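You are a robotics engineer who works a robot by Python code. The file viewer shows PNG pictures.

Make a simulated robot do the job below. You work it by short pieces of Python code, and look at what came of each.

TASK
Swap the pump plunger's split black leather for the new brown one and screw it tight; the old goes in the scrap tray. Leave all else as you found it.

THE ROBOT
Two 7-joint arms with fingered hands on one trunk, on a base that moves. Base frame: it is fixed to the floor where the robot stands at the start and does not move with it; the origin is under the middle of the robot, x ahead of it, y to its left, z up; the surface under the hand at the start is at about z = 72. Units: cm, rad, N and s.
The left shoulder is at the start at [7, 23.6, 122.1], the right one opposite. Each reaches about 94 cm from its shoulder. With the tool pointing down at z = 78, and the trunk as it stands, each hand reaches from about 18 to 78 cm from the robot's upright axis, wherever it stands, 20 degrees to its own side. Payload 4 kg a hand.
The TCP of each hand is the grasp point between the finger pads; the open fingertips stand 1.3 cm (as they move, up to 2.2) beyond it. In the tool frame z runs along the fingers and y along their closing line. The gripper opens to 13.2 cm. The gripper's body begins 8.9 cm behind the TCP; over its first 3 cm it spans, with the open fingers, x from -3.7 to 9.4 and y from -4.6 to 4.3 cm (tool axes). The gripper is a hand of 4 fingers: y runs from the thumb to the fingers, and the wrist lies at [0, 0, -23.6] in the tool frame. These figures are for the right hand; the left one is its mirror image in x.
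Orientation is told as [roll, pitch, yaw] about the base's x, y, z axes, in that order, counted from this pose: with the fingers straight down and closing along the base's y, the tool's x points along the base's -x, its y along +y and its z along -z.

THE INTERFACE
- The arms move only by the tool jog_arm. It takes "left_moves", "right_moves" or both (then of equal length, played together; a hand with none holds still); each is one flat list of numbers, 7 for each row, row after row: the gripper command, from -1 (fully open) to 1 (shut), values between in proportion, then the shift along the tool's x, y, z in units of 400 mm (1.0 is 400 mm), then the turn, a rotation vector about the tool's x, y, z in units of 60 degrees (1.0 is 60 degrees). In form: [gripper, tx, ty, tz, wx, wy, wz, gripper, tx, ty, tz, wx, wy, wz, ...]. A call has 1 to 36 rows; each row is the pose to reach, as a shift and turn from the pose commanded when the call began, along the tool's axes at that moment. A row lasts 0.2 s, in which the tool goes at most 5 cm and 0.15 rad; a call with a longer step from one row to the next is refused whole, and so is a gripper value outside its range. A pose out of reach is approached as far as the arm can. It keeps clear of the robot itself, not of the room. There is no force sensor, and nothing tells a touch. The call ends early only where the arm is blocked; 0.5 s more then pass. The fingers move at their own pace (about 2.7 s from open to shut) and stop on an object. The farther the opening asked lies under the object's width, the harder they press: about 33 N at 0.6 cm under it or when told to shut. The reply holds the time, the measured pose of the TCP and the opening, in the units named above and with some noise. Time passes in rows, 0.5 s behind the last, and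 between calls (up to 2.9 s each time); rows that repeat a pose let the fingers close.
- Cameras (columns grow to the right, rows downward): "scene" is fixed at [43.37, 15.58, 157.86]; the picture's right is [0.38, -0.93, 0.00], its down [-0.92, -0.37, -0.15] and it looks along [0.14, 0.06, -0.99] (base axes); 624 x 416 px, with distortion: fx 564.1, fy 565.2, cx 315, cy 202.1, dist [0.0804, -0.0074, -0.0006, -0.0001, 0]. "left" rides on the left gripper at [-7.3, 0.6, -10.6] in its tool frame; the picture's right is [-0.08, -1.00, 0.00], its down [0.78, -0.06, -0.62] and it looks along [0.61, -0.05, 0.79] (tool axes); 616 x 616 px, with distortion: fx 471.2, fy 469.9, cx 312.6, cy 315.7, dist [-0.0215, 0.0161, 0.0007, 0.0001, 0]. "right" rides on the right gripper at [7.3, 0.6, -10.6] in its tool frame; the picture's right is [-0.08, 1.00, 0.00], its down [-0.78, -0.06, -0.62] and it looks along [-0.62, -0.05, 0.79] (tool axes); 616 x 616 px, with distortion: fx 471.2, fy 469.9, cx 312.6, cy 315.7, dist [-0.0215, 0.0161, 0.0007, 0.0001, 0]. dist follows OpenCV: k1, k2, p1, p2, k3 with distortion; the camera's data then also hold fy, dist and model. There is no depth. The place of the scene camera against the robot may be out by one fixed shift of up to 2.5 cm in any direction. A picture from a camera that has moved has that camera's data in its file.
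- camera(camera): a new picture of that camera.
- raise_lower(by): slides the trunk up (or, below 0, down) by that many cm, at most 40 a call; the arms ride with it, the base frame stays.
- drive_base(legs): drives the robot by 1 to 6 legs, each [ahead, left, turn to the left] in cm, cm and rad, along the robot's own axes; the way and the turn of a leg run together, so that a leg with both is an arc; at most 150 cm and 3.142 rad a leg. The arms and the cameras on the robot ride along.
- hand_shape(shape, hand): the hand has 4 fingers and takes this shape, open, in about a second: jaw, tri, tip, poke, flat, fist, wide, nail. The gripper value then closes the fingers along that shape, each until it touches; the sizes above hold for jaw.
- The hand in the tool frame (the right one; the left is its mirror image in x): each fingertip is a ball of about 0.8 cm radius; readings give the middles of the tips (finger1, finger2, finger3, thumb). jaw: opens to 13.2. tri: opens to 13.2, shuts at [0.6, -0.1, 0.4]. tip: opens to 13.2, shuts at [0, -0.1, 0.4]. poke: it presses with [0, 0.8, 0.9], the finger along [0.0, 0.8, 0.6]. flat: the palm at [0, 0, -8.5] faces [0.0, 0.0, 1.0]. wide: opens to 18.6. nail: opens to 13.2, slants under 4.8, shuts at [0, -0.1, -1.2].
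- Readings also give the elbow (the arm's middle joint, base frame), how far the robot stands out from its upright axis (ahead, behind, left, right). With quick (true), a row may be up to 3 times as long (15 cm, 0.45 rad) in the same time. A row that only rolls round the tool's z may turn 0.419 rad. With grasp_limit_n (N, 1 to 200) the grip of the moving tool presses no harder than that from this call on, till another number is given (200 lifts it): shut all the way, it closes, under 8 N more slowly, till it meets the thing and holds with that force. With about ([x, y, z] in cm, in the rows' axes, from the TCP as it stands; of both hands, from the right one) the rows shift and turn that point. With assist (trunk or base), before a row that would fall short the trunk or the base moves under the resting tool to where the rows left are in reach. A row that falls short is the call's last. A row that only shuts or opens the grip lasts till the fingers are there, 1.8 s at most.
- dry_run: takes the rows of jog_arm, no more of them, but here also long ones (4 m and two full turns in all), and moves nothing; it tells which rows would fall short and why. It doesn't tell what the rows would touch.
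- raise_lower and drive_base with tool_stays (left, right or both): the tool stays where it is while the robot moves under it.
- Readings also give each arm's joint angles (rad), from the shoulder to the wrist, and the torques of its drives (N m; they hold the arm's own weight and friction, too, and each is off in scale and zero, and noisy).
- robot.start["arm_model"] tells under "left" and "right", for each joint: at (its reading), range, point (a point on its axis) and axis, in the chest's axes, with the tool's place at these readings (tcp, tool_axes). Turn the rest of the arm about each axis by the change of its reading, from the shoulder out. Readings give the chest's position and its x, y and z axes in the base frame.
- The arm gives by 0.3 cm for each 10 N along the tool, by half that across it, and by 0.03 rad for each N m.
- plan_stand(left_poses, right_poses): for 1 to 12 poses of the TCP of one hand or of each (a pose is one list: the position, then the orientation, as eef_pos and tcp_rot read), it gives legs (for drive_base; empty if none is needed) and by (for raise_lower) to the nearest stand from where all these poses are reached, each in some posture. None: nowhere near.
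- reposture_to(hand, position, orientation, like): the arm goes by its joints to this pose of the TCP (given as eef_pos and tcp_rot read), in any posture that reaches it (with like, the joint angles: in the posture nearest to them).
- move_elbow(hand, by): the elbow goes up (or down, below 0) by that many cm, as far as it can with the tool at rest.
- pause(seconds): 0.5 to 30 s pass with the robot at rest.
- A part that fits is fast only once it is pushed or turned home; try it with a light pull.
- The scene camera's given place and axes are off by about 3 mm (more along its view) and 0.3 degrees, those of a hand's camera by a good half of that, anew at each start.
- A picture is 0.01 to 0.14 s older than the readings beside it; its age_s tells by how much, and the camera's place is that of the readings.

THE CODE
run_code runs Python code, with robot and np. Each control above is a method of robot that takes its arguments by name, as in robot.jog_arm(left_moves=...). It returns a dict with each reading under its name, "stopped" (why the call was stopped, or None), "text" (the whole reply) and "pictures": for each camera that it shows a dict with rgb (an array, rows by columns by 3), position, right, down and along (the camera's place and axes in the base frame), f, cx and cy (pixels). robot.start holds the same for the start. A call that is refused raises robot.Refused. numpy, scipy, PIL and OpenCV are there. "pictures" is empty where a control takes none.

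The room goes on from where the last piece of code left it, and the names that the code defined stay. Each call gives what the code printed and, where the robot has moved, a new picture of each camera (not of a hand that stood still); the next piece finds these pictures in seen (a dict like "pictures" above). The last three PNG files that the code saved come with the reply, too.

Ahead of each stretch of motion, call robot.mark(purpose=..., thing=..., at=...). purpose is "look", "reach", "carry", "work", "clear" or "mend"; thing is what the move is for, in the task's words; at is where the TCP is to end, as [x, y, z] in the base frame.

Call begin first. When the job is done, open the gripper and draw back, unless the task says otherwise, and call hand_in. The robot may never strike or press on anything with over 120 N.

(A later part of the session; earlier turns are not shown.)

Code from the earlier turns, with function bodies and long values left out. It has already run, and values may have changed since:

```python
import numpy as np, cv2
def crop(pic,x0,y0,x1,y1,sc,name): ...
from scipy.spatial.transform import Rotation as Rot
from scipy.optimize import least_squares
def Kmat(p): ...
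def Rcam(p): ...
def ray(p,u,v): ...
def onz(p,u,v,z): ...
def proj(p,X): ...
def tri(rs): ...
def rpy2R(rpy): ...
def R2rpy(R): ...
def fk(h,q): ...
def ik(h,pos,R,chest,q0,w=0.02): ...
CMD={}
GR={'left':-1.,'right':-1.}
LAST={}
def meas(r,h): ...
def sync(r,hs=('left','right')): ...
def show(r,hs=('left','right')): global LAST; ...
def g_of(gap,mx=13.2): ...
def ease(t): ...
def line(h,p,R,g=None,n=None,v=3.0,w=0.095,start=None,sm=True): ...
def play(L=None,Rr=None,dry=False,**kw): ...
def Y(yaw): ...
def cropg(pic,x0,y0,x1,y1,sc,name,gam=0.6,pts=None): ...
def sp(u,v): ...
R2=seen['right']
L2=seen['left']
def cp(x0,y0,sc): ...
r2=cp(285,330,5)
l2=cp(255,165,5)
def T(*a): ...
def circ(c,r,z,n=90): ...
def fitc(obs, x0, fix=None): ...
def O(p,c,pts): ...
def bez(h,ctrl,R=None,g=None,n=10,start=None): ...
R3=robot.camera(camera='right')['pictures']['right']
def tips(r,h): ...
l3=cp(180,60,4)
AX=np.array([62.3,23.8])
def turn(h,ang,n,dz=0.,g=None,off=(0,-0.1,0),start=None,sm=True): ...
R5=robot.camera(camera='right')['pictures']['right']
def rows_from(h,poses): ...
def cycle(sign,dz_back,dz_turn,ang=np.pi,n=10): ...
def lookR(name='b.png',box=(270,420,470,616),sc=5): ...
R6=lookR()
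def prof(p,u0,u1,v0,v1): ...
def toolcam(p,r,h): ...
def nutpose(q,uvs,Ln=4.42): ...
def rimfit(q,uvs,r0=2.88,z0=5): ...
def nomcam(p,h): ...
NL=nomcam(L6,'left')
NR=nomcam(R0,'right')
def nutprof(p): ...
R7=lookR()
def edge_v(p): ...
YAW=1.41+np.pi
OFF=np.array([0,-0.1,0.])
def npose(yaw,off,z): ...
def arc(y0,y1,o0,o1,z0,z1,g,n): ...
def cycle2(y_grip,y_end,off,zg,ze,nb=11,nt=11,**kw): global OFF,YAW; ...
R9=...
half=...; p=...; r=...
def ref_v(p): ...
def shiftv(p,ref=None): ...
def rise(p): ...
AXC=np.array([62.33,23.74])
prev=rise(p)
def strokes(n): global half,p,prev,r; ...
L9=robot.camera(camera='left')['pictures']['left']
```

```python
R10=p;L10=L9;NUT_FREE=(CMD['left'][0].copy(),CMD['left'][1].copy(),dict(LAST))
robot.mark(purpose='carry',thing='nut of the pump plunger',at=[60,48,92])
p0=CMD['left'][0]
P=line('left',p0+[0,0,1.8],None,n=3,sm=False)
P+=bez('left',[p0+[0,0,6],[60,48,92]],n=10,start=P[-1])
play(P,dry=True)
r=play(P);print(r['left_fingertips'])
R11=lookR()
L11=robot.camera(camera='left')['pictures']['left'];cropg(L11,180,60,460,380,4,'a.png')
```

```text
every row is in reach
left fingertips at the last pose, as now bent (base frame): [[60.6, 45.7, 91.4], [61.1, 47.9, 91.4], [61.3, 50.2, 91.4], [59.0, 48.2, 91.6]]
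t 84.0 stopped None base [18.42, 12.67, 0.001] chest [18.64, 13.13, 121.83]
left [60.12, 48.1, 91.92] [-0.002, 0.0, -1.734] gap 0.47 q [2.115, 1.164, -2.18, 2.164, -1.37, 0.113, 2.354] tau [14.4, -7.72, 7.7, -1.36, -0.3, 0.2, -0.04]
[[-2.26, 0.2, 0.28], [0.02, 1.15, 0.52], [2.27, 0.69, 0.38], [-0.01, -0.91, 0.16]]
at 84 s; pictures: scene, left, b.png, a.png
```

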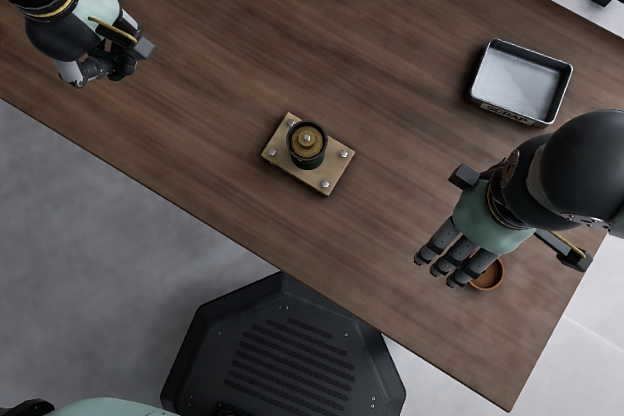

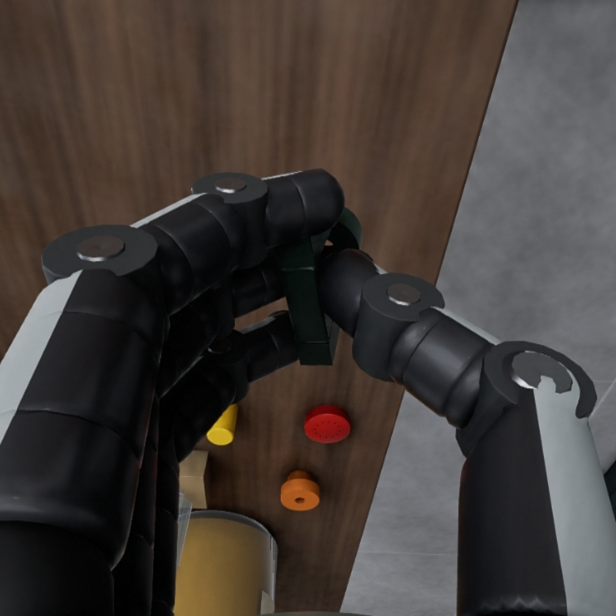

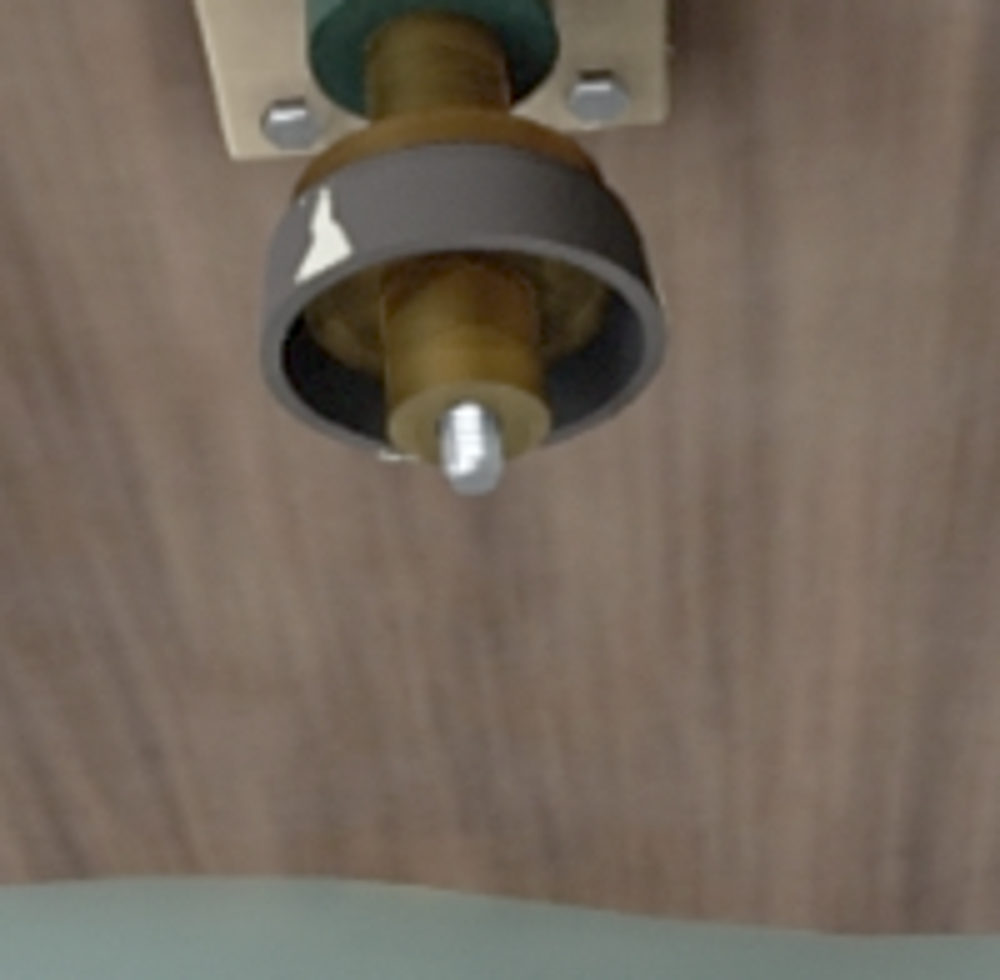

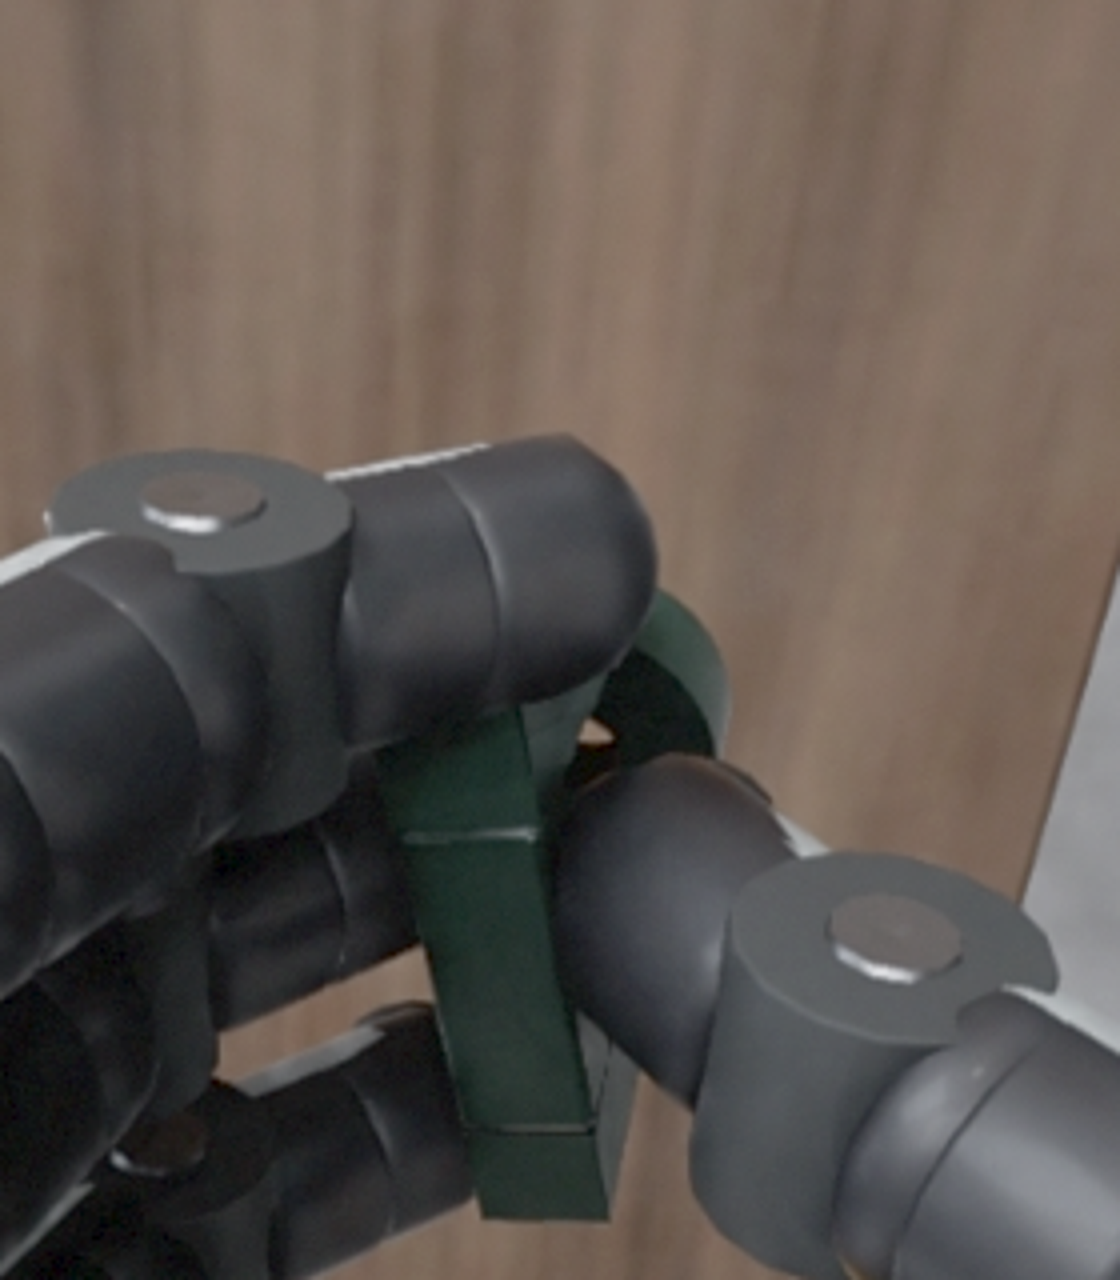

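```python
def nutfit(cam,pts,circs=(),x0=None):
    def f(x):
        R=Rot.from_rotvec(x[3:6]).as_matrix();res=[]
        for P,uv in pts: res+=list(proj(cam,x[:3]+R@np.array(P))[0]-uv)
        for (rad,z),uv in circs:
            C=proj(cam,x[:3]+(R@circ((0,0),rad,z,720).T).T);res.append(np.linalg.norm(C-uv,axis=1).min())
        return res
    r=least_squares(f,x0 if x0 is not None else [0.3,0,-.2,0.3,0,0],diff_step=None,x_scale=1.0);return r.x,np.round(r.fun,1)
pts=[((2.21,.5,0),l3(482,1218)),((2.21,-.5,0),l3(609,1219)),((1.26,.5,0),l3(465,1127)),((1.26,-.5,0),l3(595,1130)),((-1.26,.5,0),l3(403,838)),((-1.26,-.5,0),l3(537,835))]
cs=[((1.22,3.0),l3(*q)) for q in [(640,650),(690,692),(715,750)]]+[((1.22,4.1),l3(*q)) for q in [(660,592),(712,642),(728,700)]]
x,e=nutfit(NL,pts,cs);print(x,e);Rn=Rot.from_rotvec(x[3:]).as_matrix();print(Rn,np.degrees(np.arccos(Rn[2,2])),x[:3]+Rn@[0,0,4.1])
pts0=[((2.21,.5,0),l3(457,1193)),((2.21,-.5,0),l3(590,1197)),((1.26,.5,0),l3(460,1100)),((1.26,-.5,0),l3(592,1104)),((-1.26,.5,0),l3(463,798)),((-1.26,-.5,0),l3(610,803)),((-2.21,.5,0),l3(459,665)),((-2.21,-.5,0),l3(622,673))]
print(nutfit(NL,pts0))
Lx=robot.camera(camera='left')['pictures']['left'];cropg(Lx,250,180,400,380,6,'a.png',gam=0.45)
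Sx=robot.camera(camera='scene')['pictures']['scene'];cropg(Sx,50,0,170,100,8,'b.png',gam=0.5)
```

```text
[ 0.56  0.2  -0.16  0.17 -0.01 -0.23] [ 0.2  0.   0.4  0.2 -0.8 -0.3 -0.1 -1.  -1.7  0.4  1.8 -0.1  0.6  0.5  0.2  0.1  0.1  0.5]
[[ 0.97  0.22 -0.03]
 [-0.22  0.96 -0.17]
 [-0.01  0.17  0.98]] 10.015255272332944 [ 0.42 -0.5   3.87]
(array([ 0.41,  0.  ,  0.02,  0.03,  0.03, -0.05]), array([ 0.2,  0.3, -0.4,  0.5, -0.4, -0.6,  0.6, -0.4, -0.7,  0.1,  0.6,  0.2,  0.5,  0.3, -0.4, -0.3]))
at 84 s; pictures: a.png, b.png
```

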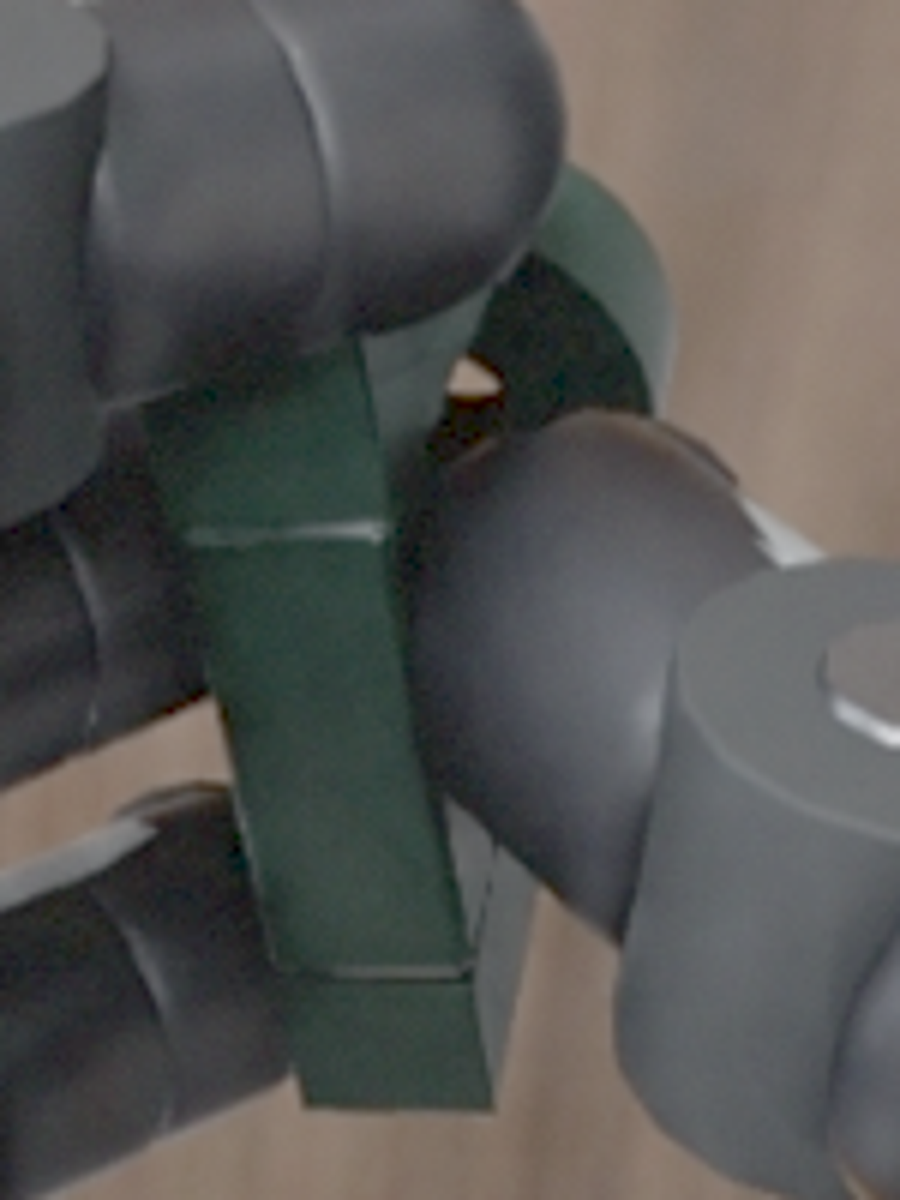

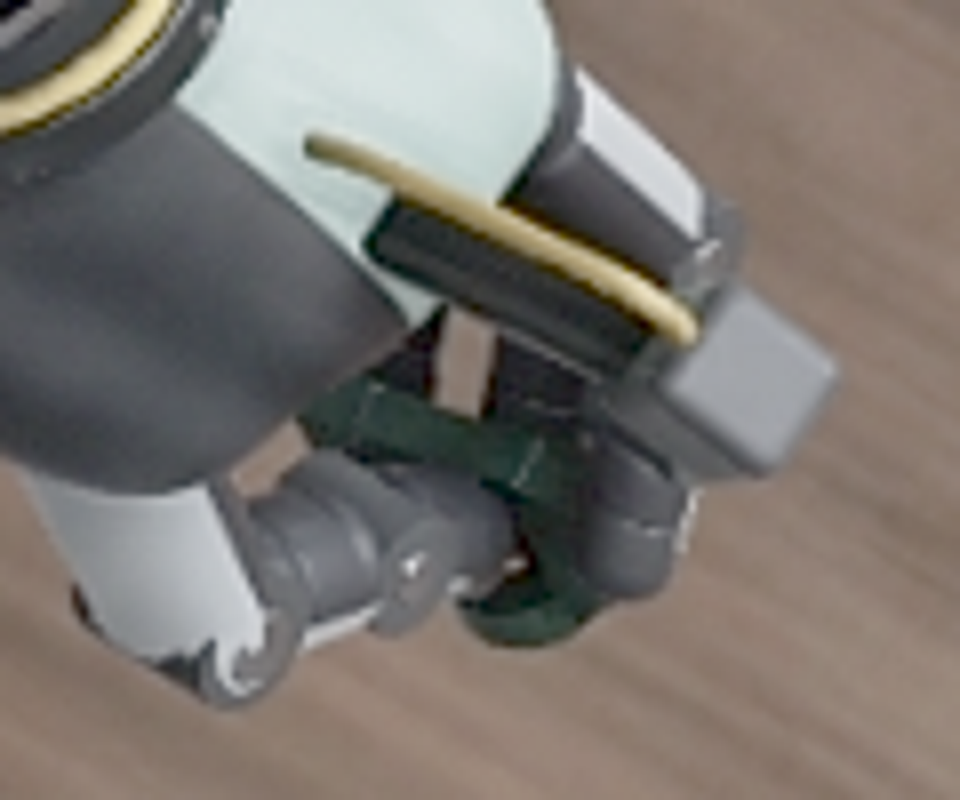

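```python
r11=cp(270,420,5)
o,d=ray(R11,*r11(472,476));t=((AX-o[:2])@d[:2])/(d[:2]@d[:2]);print('stud top',o+d*t)
for nm,q in dict(bosstopL=(387,424),bosstopR=(551,420),bossnear=(468,383)).items():
    print(nm,[onz(R11,*r11(*q),z) for z in (82.1,82.3,82.5)])
robot.mark(purpose='reach',thing='brass follower of the plunger',at=[62.3,23.8,82.2])
r=robot.hand_shape(shape='tri',hand='right');show(r);print(r['right_fingertips'],r['left_fingertips'])
```

```text
stud top [62.32 23.8  82.96]
bosstopL [array([63.41, 23.64, 82.1 ]), array([63.34, 23.3 , 82.3 ]), array([63.26, 22.96, 82.5 ])]
bosstopR [array([61.23, 24.22, 82.1 ]), array([61.18, 23.88, 82.3 ]), array([61.13, 23.54, 82.5 ])]
bossnear [array([62.11, 22.97, 82.1 ]), array([62.04, 22.64, 82.3 ]), array([61.98, 22.31, 82.5 ])]
t 84.9 stopped None base [18.42, 12.67, 0.001] chest [18.64, 13.14, 121.84]
left [60.17, 48.08, 91.97] [-0.002, 0.0, -1.734] gap 0.5 q [2.117, 1.162, -2.18, 2.162, -1.37, 0.115, 2.354] tau [13.88, -6.67, 7.22, -1.07, -0.3, 0.11, -0.09]
right [58.7, 1.01, 88.9] [0.003, 0.004, 1.347] gap 13.2 q [1.937, 0.501, -2.059, 2.197, -1.141, 0.087, 0.29] tau [16.99, -0.46, 6.37, -0.69, -0.14, 0.15, 0.05]
[[2.33, 7.32, 0.49], [-0.07, 7.42, 0.5], [-2.28, 10.0, -0.96], [0.05, -7.66, 0.46]] [[-2.27, 0.15, 0.2], [0.02, 1.15, 0.52], [2.27, 0.69, 0.38], [-0.01, -0.91, 0.16]]
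at 85 s; pictures: scene
```

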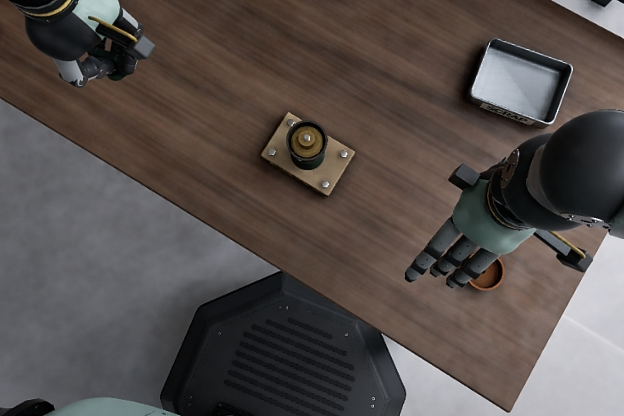

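```python
sync(r,['right']);YR=1.35
def rp(c,off,z,yaw=None):
    R=Y(YR if yaw is None else yaw);return np.r_[c[0],c[1],z]-R@np.array([off[0],off[1],0.])
AXR=np.array([62.33,23.8])
tgt=rp(AXR,(0.7,-0.1),85.3)
r=play(Rr=bez('right',[[tgt[0],tgt[1],90],tgt],Y(YR),g=g_of(3.0),n=12));print(r['right_fingertips'],tgt)
```

```text
t 88.5 stopped None base [18.42, 12.67, 0.001] chest [18.57, 13.23, 122.04]
right [62.52, 24.56, 85.28] [-0.002, 0.0, 1.354] gap 3.01 q [1.778, -0.166, -1.977, 1.541, -1.134, 0.213, 0.361] tau [19.26, 1.89, 6.35, -2.01, -0.19, 0.2, 0.05]
[[2.29, 2.27, 0.52], [0.07, 2.33, 0.48], [-2.28, 10.31, -1.23], [0.04, -2.41, 0.44]] [62.39 24.5  85.3 ]
at 89 s; pictures: scene, right
```

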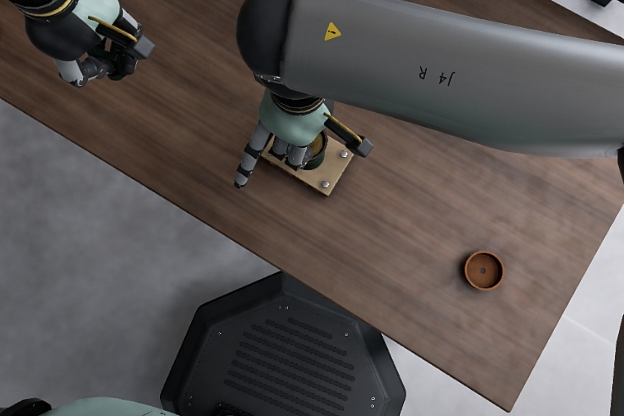

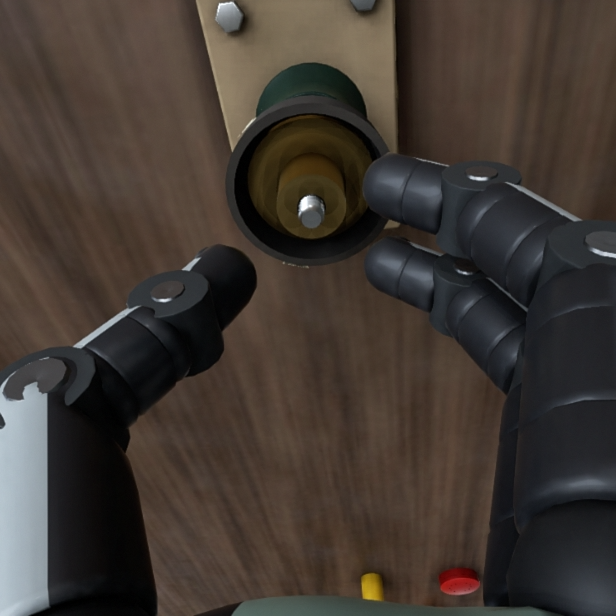

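```python
R12=seen['right'];r12r=dict(LAST)
cropg(R12,215,85,405,275,6,'a.png',pts=np.r_[circ(AXR,2.88,81.06),circ(AXR,1.07,82.2,40),circ(AXR,0.3,83.0,12)])
```

```text
at 89 s; pictures: a.png
```

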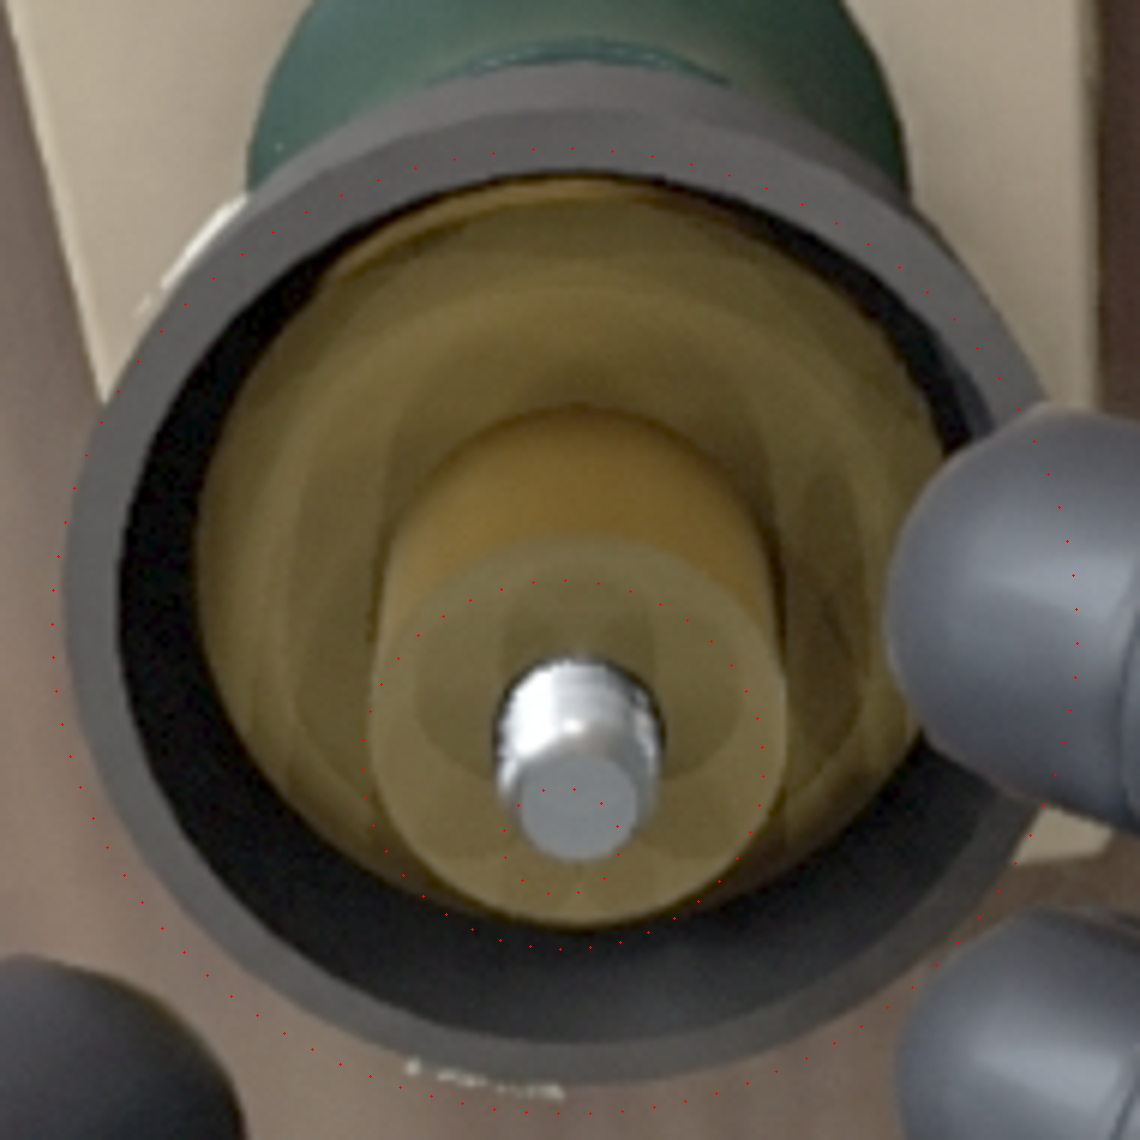

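```python
q12=cp(215,85,6)
rimp=[q12(*q) for q in [(580,107),(63,600),(590,1085),(200,265),(200,930),(960,275),(940,940),(108,402),(1030,800),(380,143),(380,1048)]]
bossp=[q12(*q) for q in [(578,533),(369,730),(788,730),(578,925),(430,590),(728,592),(432,868),(725,868)]]
studp=[q12(*q) for q in [(577,750),(517,805),(638,805),(577,861)]]
def cfit(cam,uvs,z):
    P=np.array([onz(cam,*uv,z) for uv in uvs]);m=P.mean(0)
    r_=least_squares(lambda x:np.linalg.norm(P[:,:2]-x[:2],axis=1)-x[2],[m[0],m[1],2]);return np.r_[r_.x,np.abs(r_.fun).max()]
tz=85.28
for nm,uv,z in (('rim',rimp,81.06),('boss',bossp,82.2),('stud',studp,83.0)):
    print(nm,'tool',cfit(NR,uv,tz-z),'base',cfit(R12,uv,z),cfit(R12,uv,z-0.2))
print(T((R12,q12(577,805)),(R11,r11(472,476))),T((R12,q12(578,730)),(R11,r11(469,422))))
print(T((R12,(229.5,17.5)),(R2,r2(145,208))),onz(R12,229.5,17.5,73.47),onz(R2,*r2(145,208),73.47))
print(toolcam(R12,r12r,'right')['position'],toolcam(R12,r12r,'right')['along'].round(4).tolist())
print('disc',cfit(R12,[q12(*q) for q in [(580,198),(195,560),(300,300),(880,330),(330,830),(850,810)]],80.1),'bossbase',cfit(R12,[q12(*q) for q in [(580,405),(400,520),(760,520),(470,442),(690,442)]],80.1))
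```

```text
rim tool [0.94 0.02 2.82 0.05] base [62.23 23.62  2.86  0.05] [62.25 23.7   2.89  0.05]
boss tool [0.94 0.05 1.1  0.01] base [62.19 23.63  1.11  0.01] [62.22 23.72  1.13  0.01]
stud tool [0.95 0.05 0.3  0.  ] base [62.19 23.64  0.31  0.  ] [62.22 23.73  0.31  0.  ]
(array([62.23, 23.59, 83.08]), array([0.05, 0.05])) (array([62.2 , 23.53, 82.34]), array([0.04, 0.04]))
(array([64.16, 18.49, 73.73]), array([0.06, 0.06])) [64.15 18.51 73.47] [64.3  18.74 73.47]
[  7.44   0.69 -10.8 ] [-0.6143, -0.0479, 0.7877]
disc [62.21 23.64  2.23  0.04] bossbase [62.22 23.74  1.15  0.01]
at 89 s; pictures: none, as the robot has not moved
```

```python
p0,Rc=CMD['right']
tgt=p0+Rc@np.array([0.17,0.14,3.05])
P=line('right',tgt,None,g=g_of(2.6),n=5)
r=play(Rr=P);print(r['right_fingertips'])
R13=lookR('a.png',(215,110,425,340),5)
r=play(Rr=[(tgt,Rc,1.0)]*2,grasp_limit_n=10);print(r['right_fingertips'])
R14=lookR('b.png',(215,110,425,340),5)
FOL_GRIP=(CMD['right'][0].copy(),dict(r))
```

```text
t 90.0 stopped None base [18.41, 12.67, 0.001] chest [18.52, 13.23, 121.69]
right [62.3, 24.48, 82.64] [0.0, 0.001, 1.353] gap 2.51 q [1.745, -0.183, -2.03, 1.524, -1.087, 0.192, 0.361] tau [17.57, 1.39, 5.19, -1.85, -0.23, -0.3, 0.15]
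[[2.24, 1.99, 0.51], [-0.02, 2.14, 0.53], [-2.35, 9.91, -0.89], [-0.06, -2.15, 0.3]]
t 90.9 stopped None base [18.41, 12.67, 0.001] chest [18.52, 13.24, 121.69]
right [62.13, 24.42, 82.58] [0.004, 0.003, 1.352] gap 1.73 q [1.745, -0.183, -2.028, 1.52, -1.089, 0.197, 0.363] tau [17.82, 1.71, 4.69, -2.21, -0.5, -0.58, 0.04]
[[2.38, 1.55, 0.5], [-0.04, 1.62, 0.62], [-2.32, 9.85, -0.79], [0.05, -2.02, 0.37]]
at 91 s; pictures: scene, right, a.png, b.png
```

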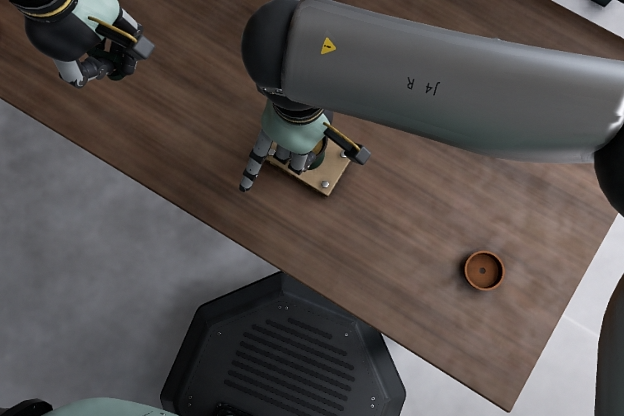

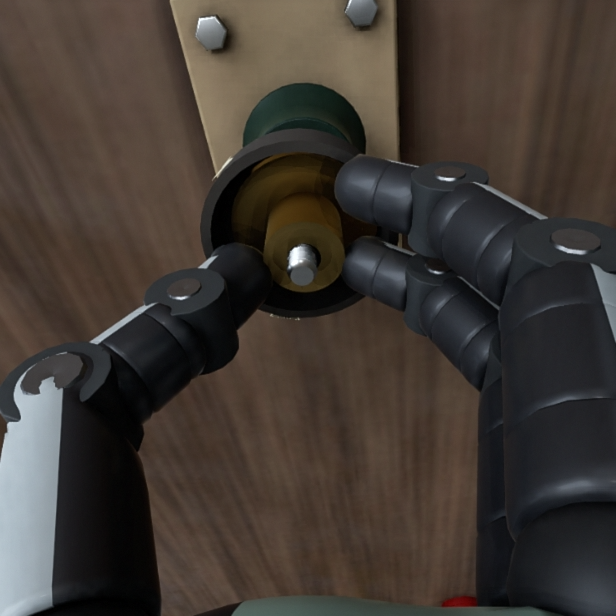

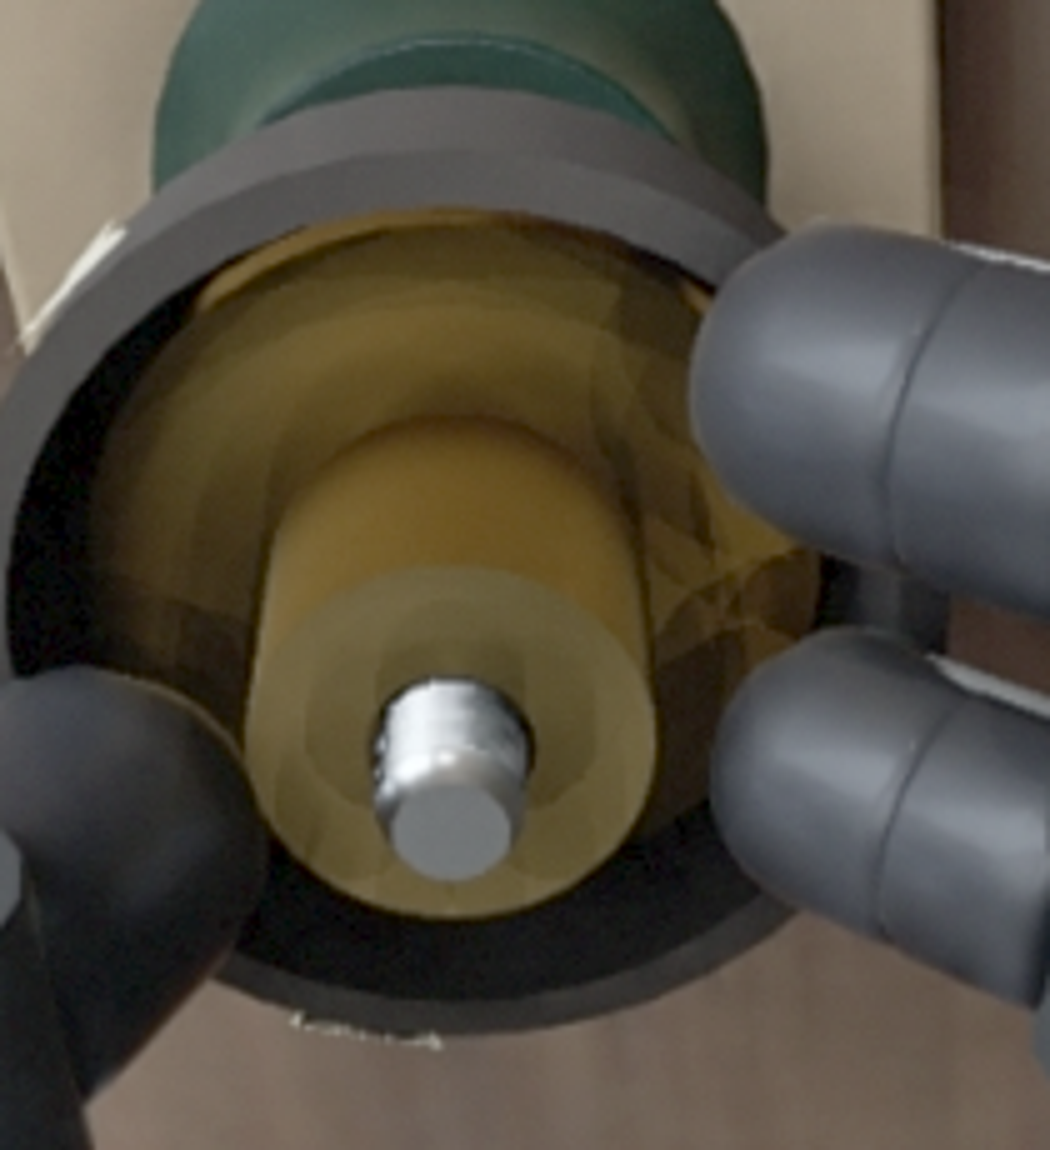

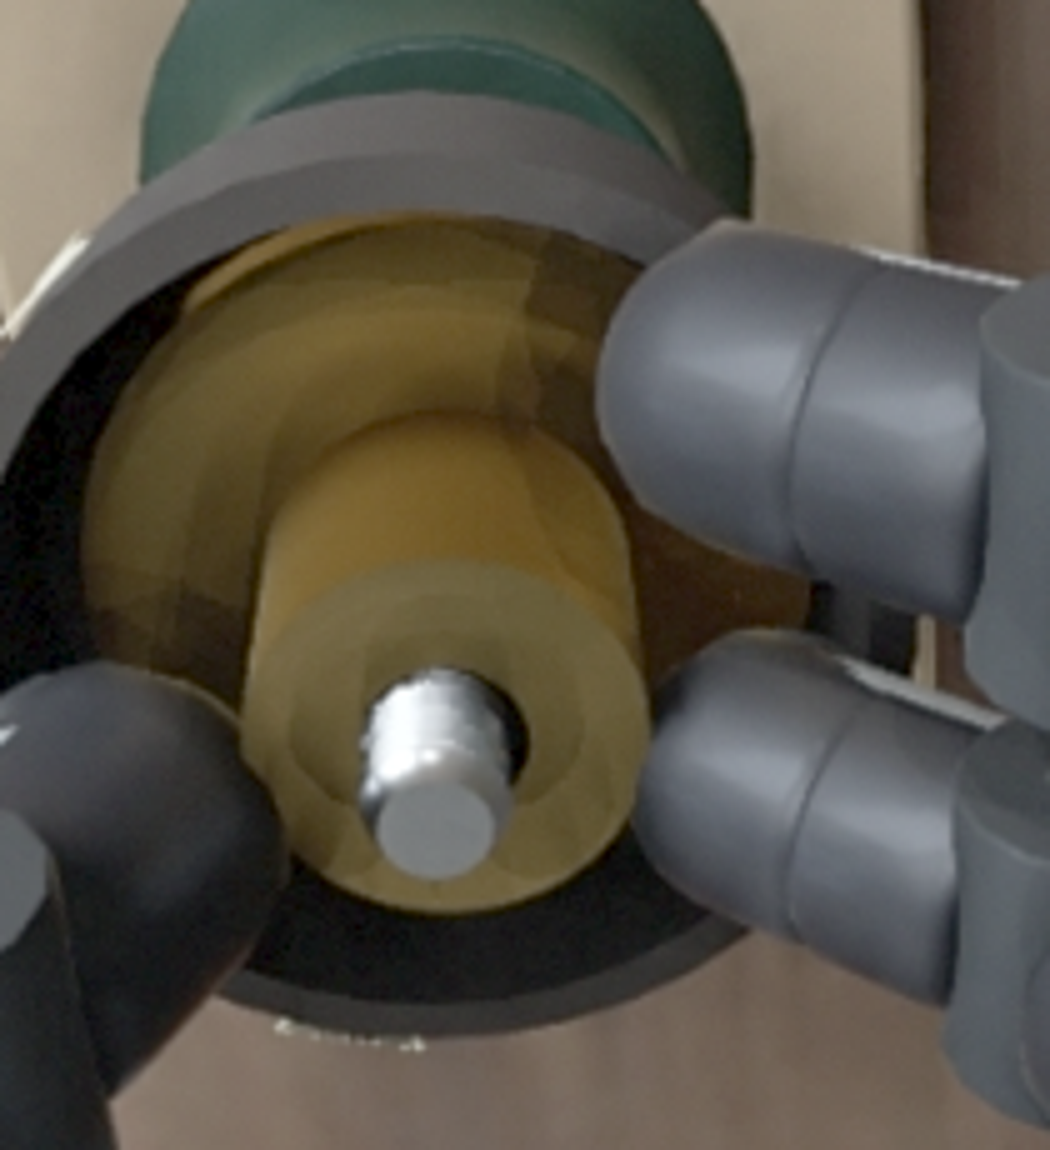

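```python
q14=cp(215,110,5)
bp=[q14(*q) for q in [(445,559),(242,735),(648,735),(445,914),(300,610),(590,612),(310,868),(585,868)]]
rp_=[q14(*q) for q in [(440,152),(200,195),(640,185),(450,1037),(240,1003),(730,945),(20,340)]]
for z in (0,0.2,0.4,0.6): print(z,cfit(NR,bp,z),cfit(NR,rp_,z+1.15),onz(NR,*q14(435,828),z-0.8))
for z in (2.9,3.1,3.3): print(z,cfit(NR,bossp,z),cfit(NR,rimp,z+1.15))
print(onz(NR,211,33,82.58-73.47),onz(NR,361,11,82.58-73.47),np.linalg.norm(onz(NR,211,33,82.58-73.47)-onz(NR,361,11,82.58-73.47)))
print(np.linalg.norm(onz(R2,*r2(145,208),73.47)-onz(R2,*r2(496,172),73.47)),np.linalg.norm(onz(L2,*l2(153,170),73.47)-onz(L2,*l2(549,198),73.47)))
cropg(R14,190,0,400,60,5,'a.png')
```

```text
0 [ 0.95 -0.13  1.07  0.01] [ 0.9  -0.24  2.78  0.04] [ 0.96 -0.17 -0.8 ]
0.2 [ 0.83 -0.15  1.09  0.01] [ 0.79 -0.26  2.82  0.04] [ 0.83 -0.19 -0.6 ]
0.4 [ 0.71 -0.16  1.11  0.01] [ 0.68 -0.27  2.87  0.04] [ 0.7 -0.2 -0.4]
0.6 [ 0.59 -0.17  1.13  0.01] [ 0.57 -0.28  2.92  0.04] [ 0.57 -0.22 -0.2 ]
2.9 [1.03 0.06 1.08 0.01] [1.01 0.03 2.78 0.05]
3.1 [0.93 0.05 1.1  0.01] [0.93 0.02 2.82 0.05]
3.3 [0.84 0.04 1.11 0.01] [0.84 0.01 2.86 0.05]
[ 5.25 -3.26  9.11] [5.5  2.18 9.11] 5.441022427186768
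5.408541406580814 5.464529753683872
at 91 s; pictures: a.png
```

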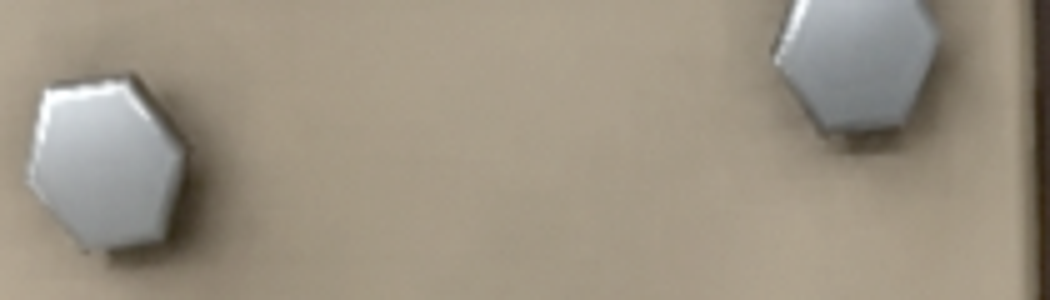

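```python
robot.mark(purpose='mend',thing='brass follower of the plunger (deeper pinch)',at=[62.2,23.7,82.2])
p0,Rc=CMD['right']
RF=Rc@Rot.from_rotvec([-0.03,0,0]).as_matrix()
up=p0+Rc@np.array([0.68,-0.05,-1.5])
P=[(p0+[0,0,0.3],Rc,g_of(2.8)),(p0+[0,0,0.5],Rc,g_of(2.8))]
P+=line('right',up,RF,n=3,start=P[-1])
r=play(Rr=P)
r=robot.hand_shape(shape='tip',hand='right');show(r);print(r['right_fingertips'],r['left_fingertips'])
GR['right']=-1.
R15=lookR('a.png',(195,80,425,320),5)
```

```text
t 92.2 stopped None base [18.42, 12.67, 0.001] chest [18.42, 13.22, 121.76]
right [62.14, 23.65, 83.89] [0.023, -0.004, 1.353] gap 2.92 q [1.765, -0.145, -2.007, 1.56, -1.096, 0.211, 0.36] tau [19.38, 1.56, 6.98, -1.93, -0.19, 0.25, 0.06]
t 93.1 stopped None base [18.41, 12.67, 0.001] chest [18.43, 13.24, 121.76]
left [60.02, 48.07, 91.84] [-0.002, 0.0, -1.734] gap 0.45 q [2.119, 1.161, -2.178, 2.164, -1.374, 0.117, 2.36] tau [13.9, -7.44, 7.15, -1.38, -0.24, 0.12, -0.09]
right [62.19, 23.63, 83.92] [0.023, -0.004, 1.352] gap 13.14 q [1.765, -0.143, -2.007, 1.559, -1.096, 0.213, 0.358] tau [19.29, 1.42, 6.93, -1.64, -0.12, 0.18, 0.12]
[[2.27, 9.87, -0.94], [0.01, 7.27, 0.53], [-2.34, 9.64, -0.68], [0.0, -7.31, 0.47]] [[-2.32, 0.22, 0.3], [-0.04, 1.14, 0.47], [2.27, 0.69, 0.38], [0.01, -1.04, 0.16]]
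at 93 s; pictures: scene, right, a.png
```

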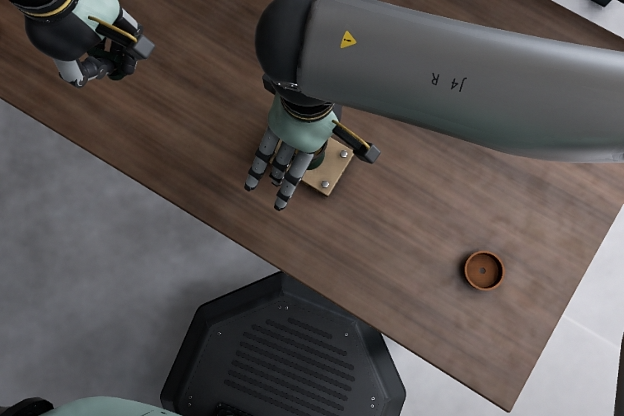

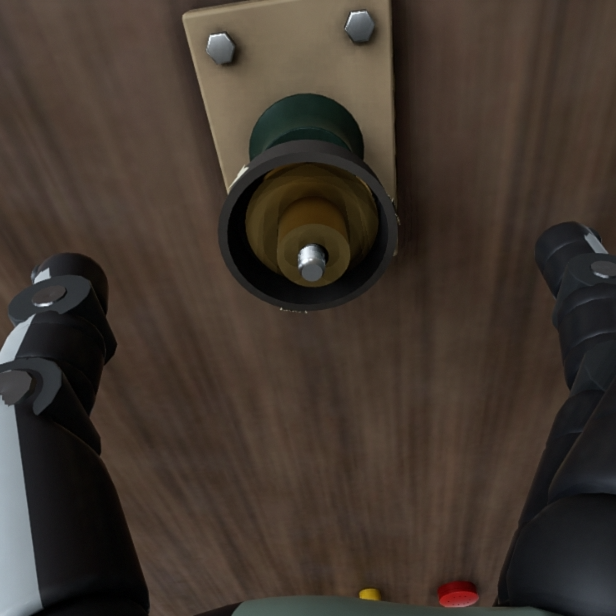

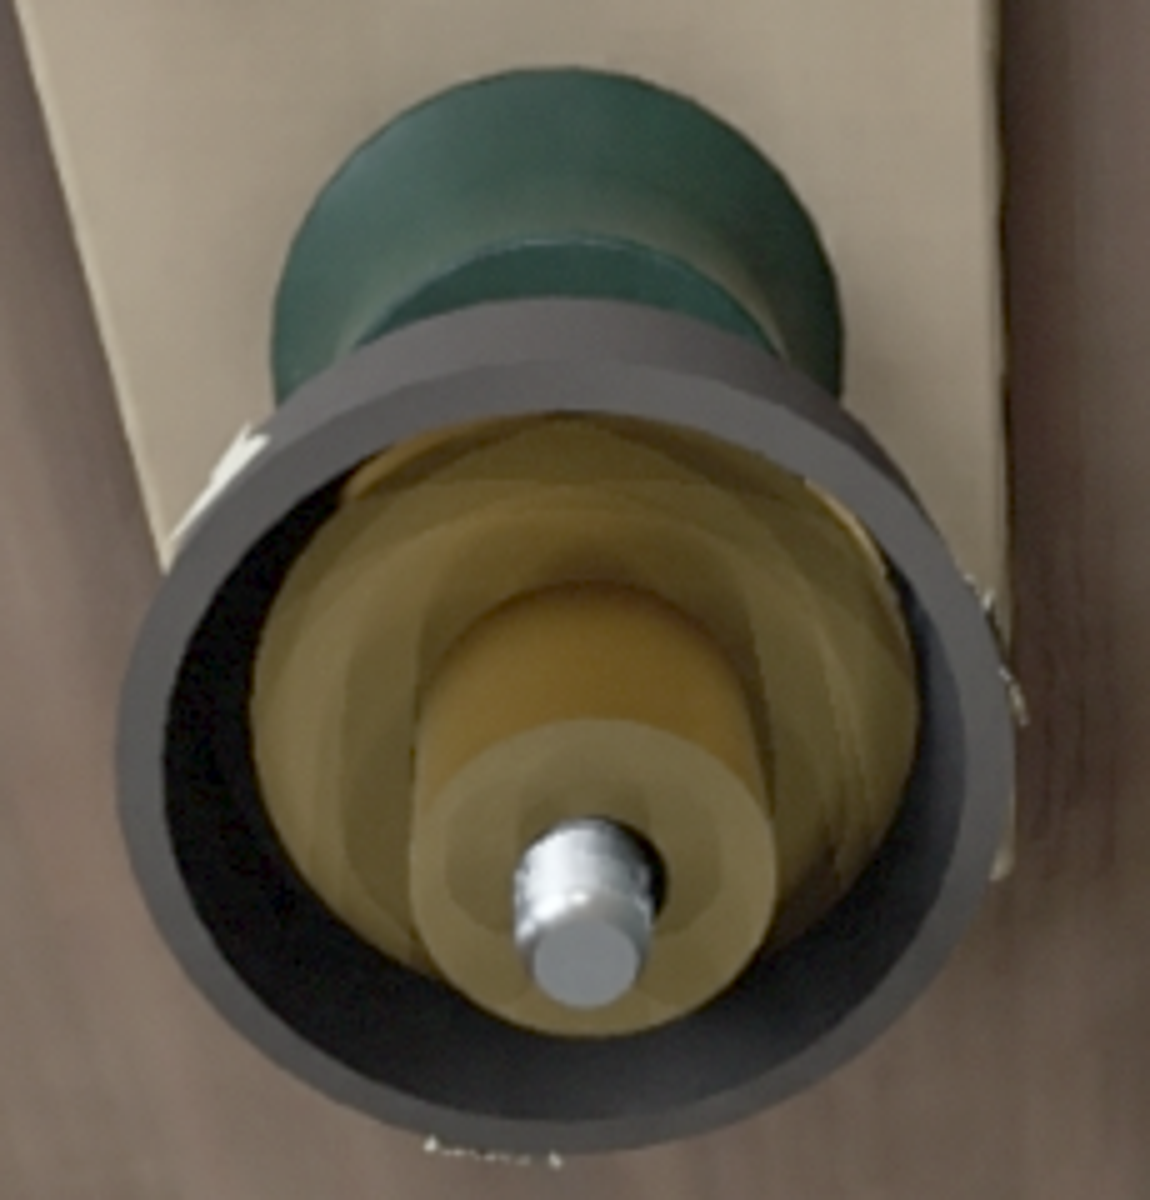

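```python
q15=cp(195,80,5)
bp=[q15(*q) for q in [(595,719),(411,880),(777,880),(595,1038),(465,765),(725,765),(470,998),(722,998)]]
rp_=[q15(*q) for q in [(565,360),(115,760),(1014,765),(570,1155),(250,475),(880,475),(240,1035),(890,1035)]]
for z in (1.5,1.7,1.9): print(z,cfit(NR,bp,z),cfit(NR,rp_,z+1.15),onz(NR,*q15(586,962),z-0.8))
print(cfit(R15,bp,82.2),cfit(R15,rp_,81.06),onz(R15,*q15(586,962),83.0),CMD['right'][0])
```

```text
1.5 [0.09 0.06 1.1  0.02] [ 0.03 -0.13  2.83  0.02] [0.08 0.01 0.7 ]
1.7 [-0.03  0.05  1.12  0.02] [-0.08 -0.14  2.87  0.02] [-0.05  0.    0.9 ]
1.9 [-0.15  0.04  1.13  0.02] [-0.19 -0.15  2.92  0.02] [-0.18 -0.01  1.1 ]
[62.22 23.81  1.12  0.02] [62.39 23.83  2.89  0.02] [62.3  23.82 83.  ] [62.11 23.7  83.75]
at 93 s; pictures: none, as the robot has not moved
```

```python
p0,Rc=CMD['right'];gq=g_of(2.45)
a=p0+Rc@np.array([0,0.1,0.3]);b=p0+Rc@np.array([0,0.12,1.65])
P=line('right',a,None,g=gq,n=11)
P+=line('right',b,None,n=5,start=P[-1])
r=play(Rr=P);print(r['right_fingertips'],b)
R16=lookR('a.png',(195,110,425,350),5)
```

```text
t 99.1 stopped None base [18.42, 12.67, 0.001] chest [18.39, 13.24, 121.76]
right [62.06, 23.66, 82.33] [0.021, -0.004, 1.351] gap 2.61 q [1.735, -0.154, -2.026, 1.543, -1.082, 0.19, 0.353] tau [17.95, 1.03, 5.57, -1.75, -0.31, 0.08, 0.04]
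[[2.29, 10.2, -1.03], [0.01, 2.02, 0.48], [-2.3, 10.07, -1.07], [-0.01, -2.2, 0.28]] [61.95 23.73 82.1 ]
at 99 s; pictures: scene, right, a.png
```

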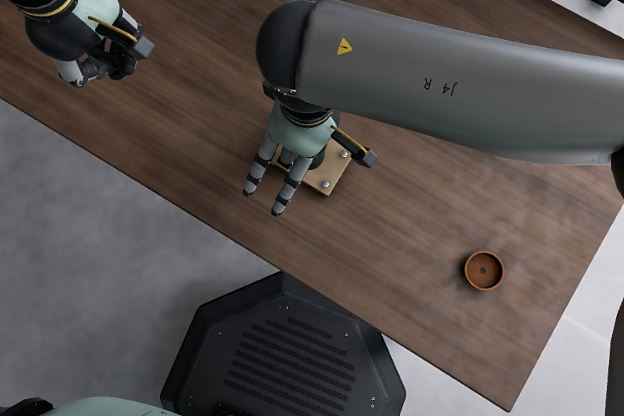

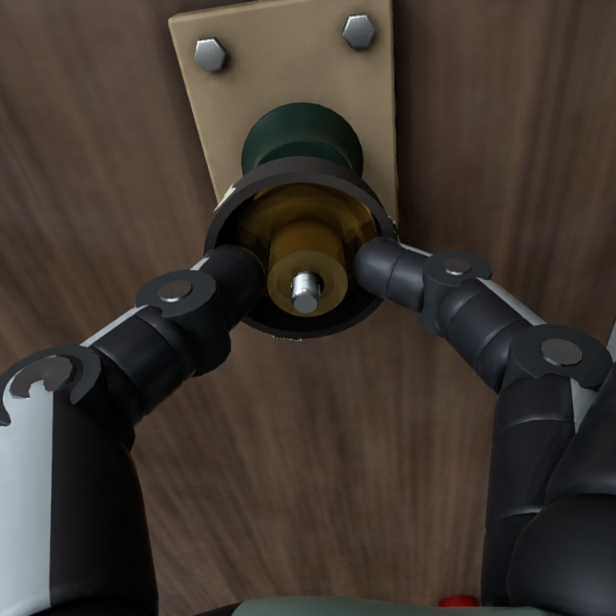

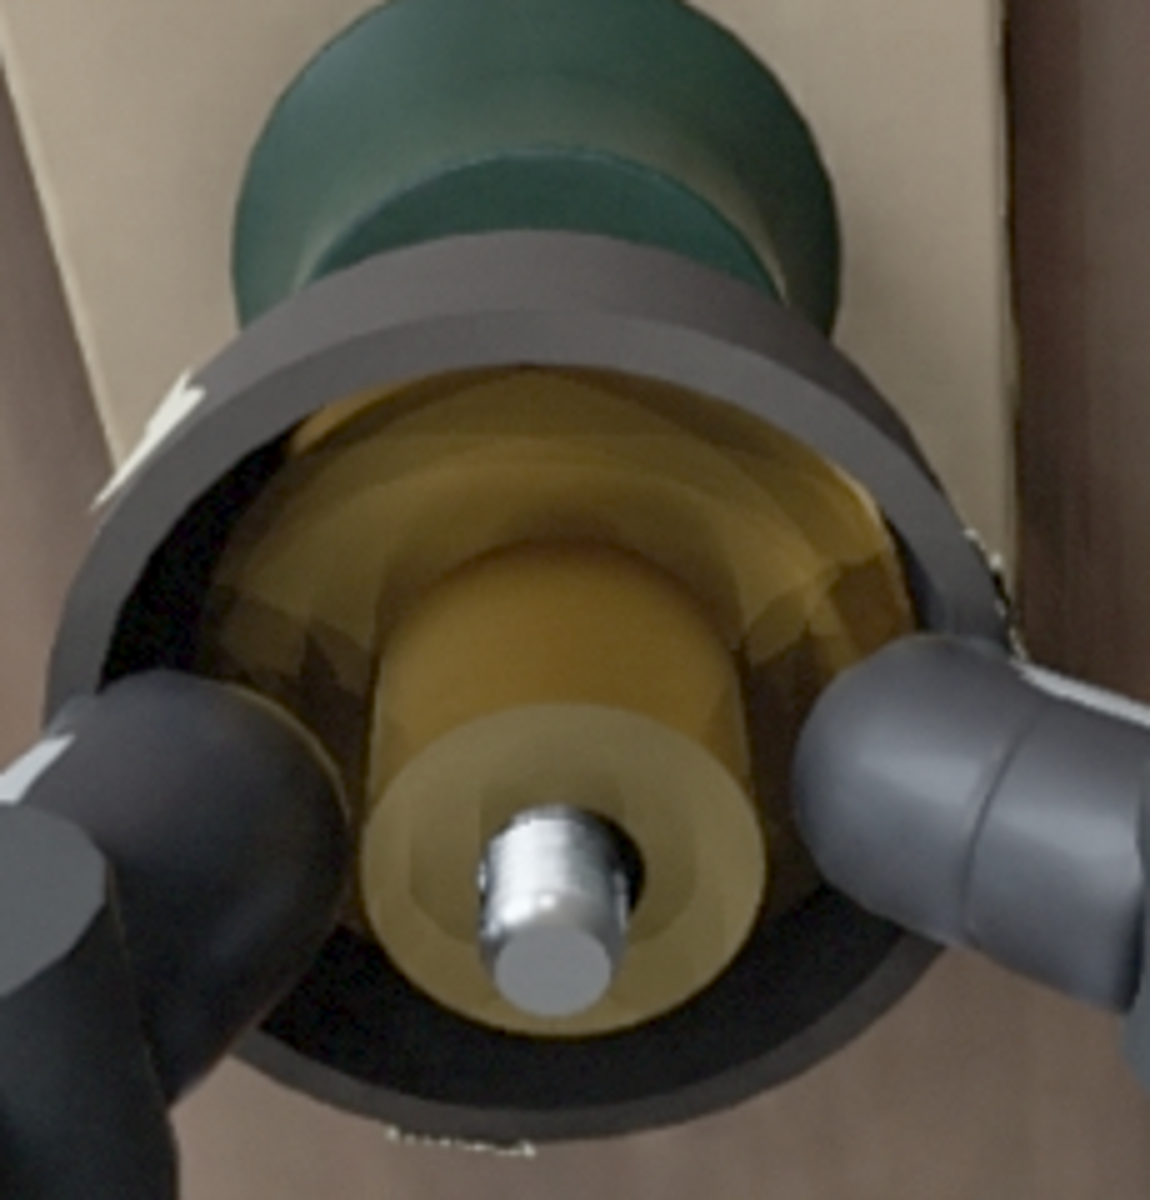

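```python
p0,Rc=CMD['right']
b=p0+[0,0,-0.12]
r=play(Rr=[(b,Rc,1.0)]*3,grasp_limit_n=12);print(r['right_fingertips'])
R17=lookR('a.png',(195,110,425,350),5)
```

```text
t 100.1 stopped None base [18.42, 12.67, 0.001] chest [18.45, 13.23, 121.75]
right [62.16, 23.77, 82.16] [0.021, -0.004, 1.351] gap 1.6 q [1.731, -0.155, -2.028, 1.541, -1.08, 0.188, 0.353] tau [17.74, 0.44, 6.76, -0.71, -0.11, 0.4, 0.13]
[[2.24, 9.21, -0.42], [0.03, 1.49, 0.52], [-2.26, 9.63, -0.67], [0.0, -1.81, 0.37]]
at 100 s; pictures: scene, right, a.png
```

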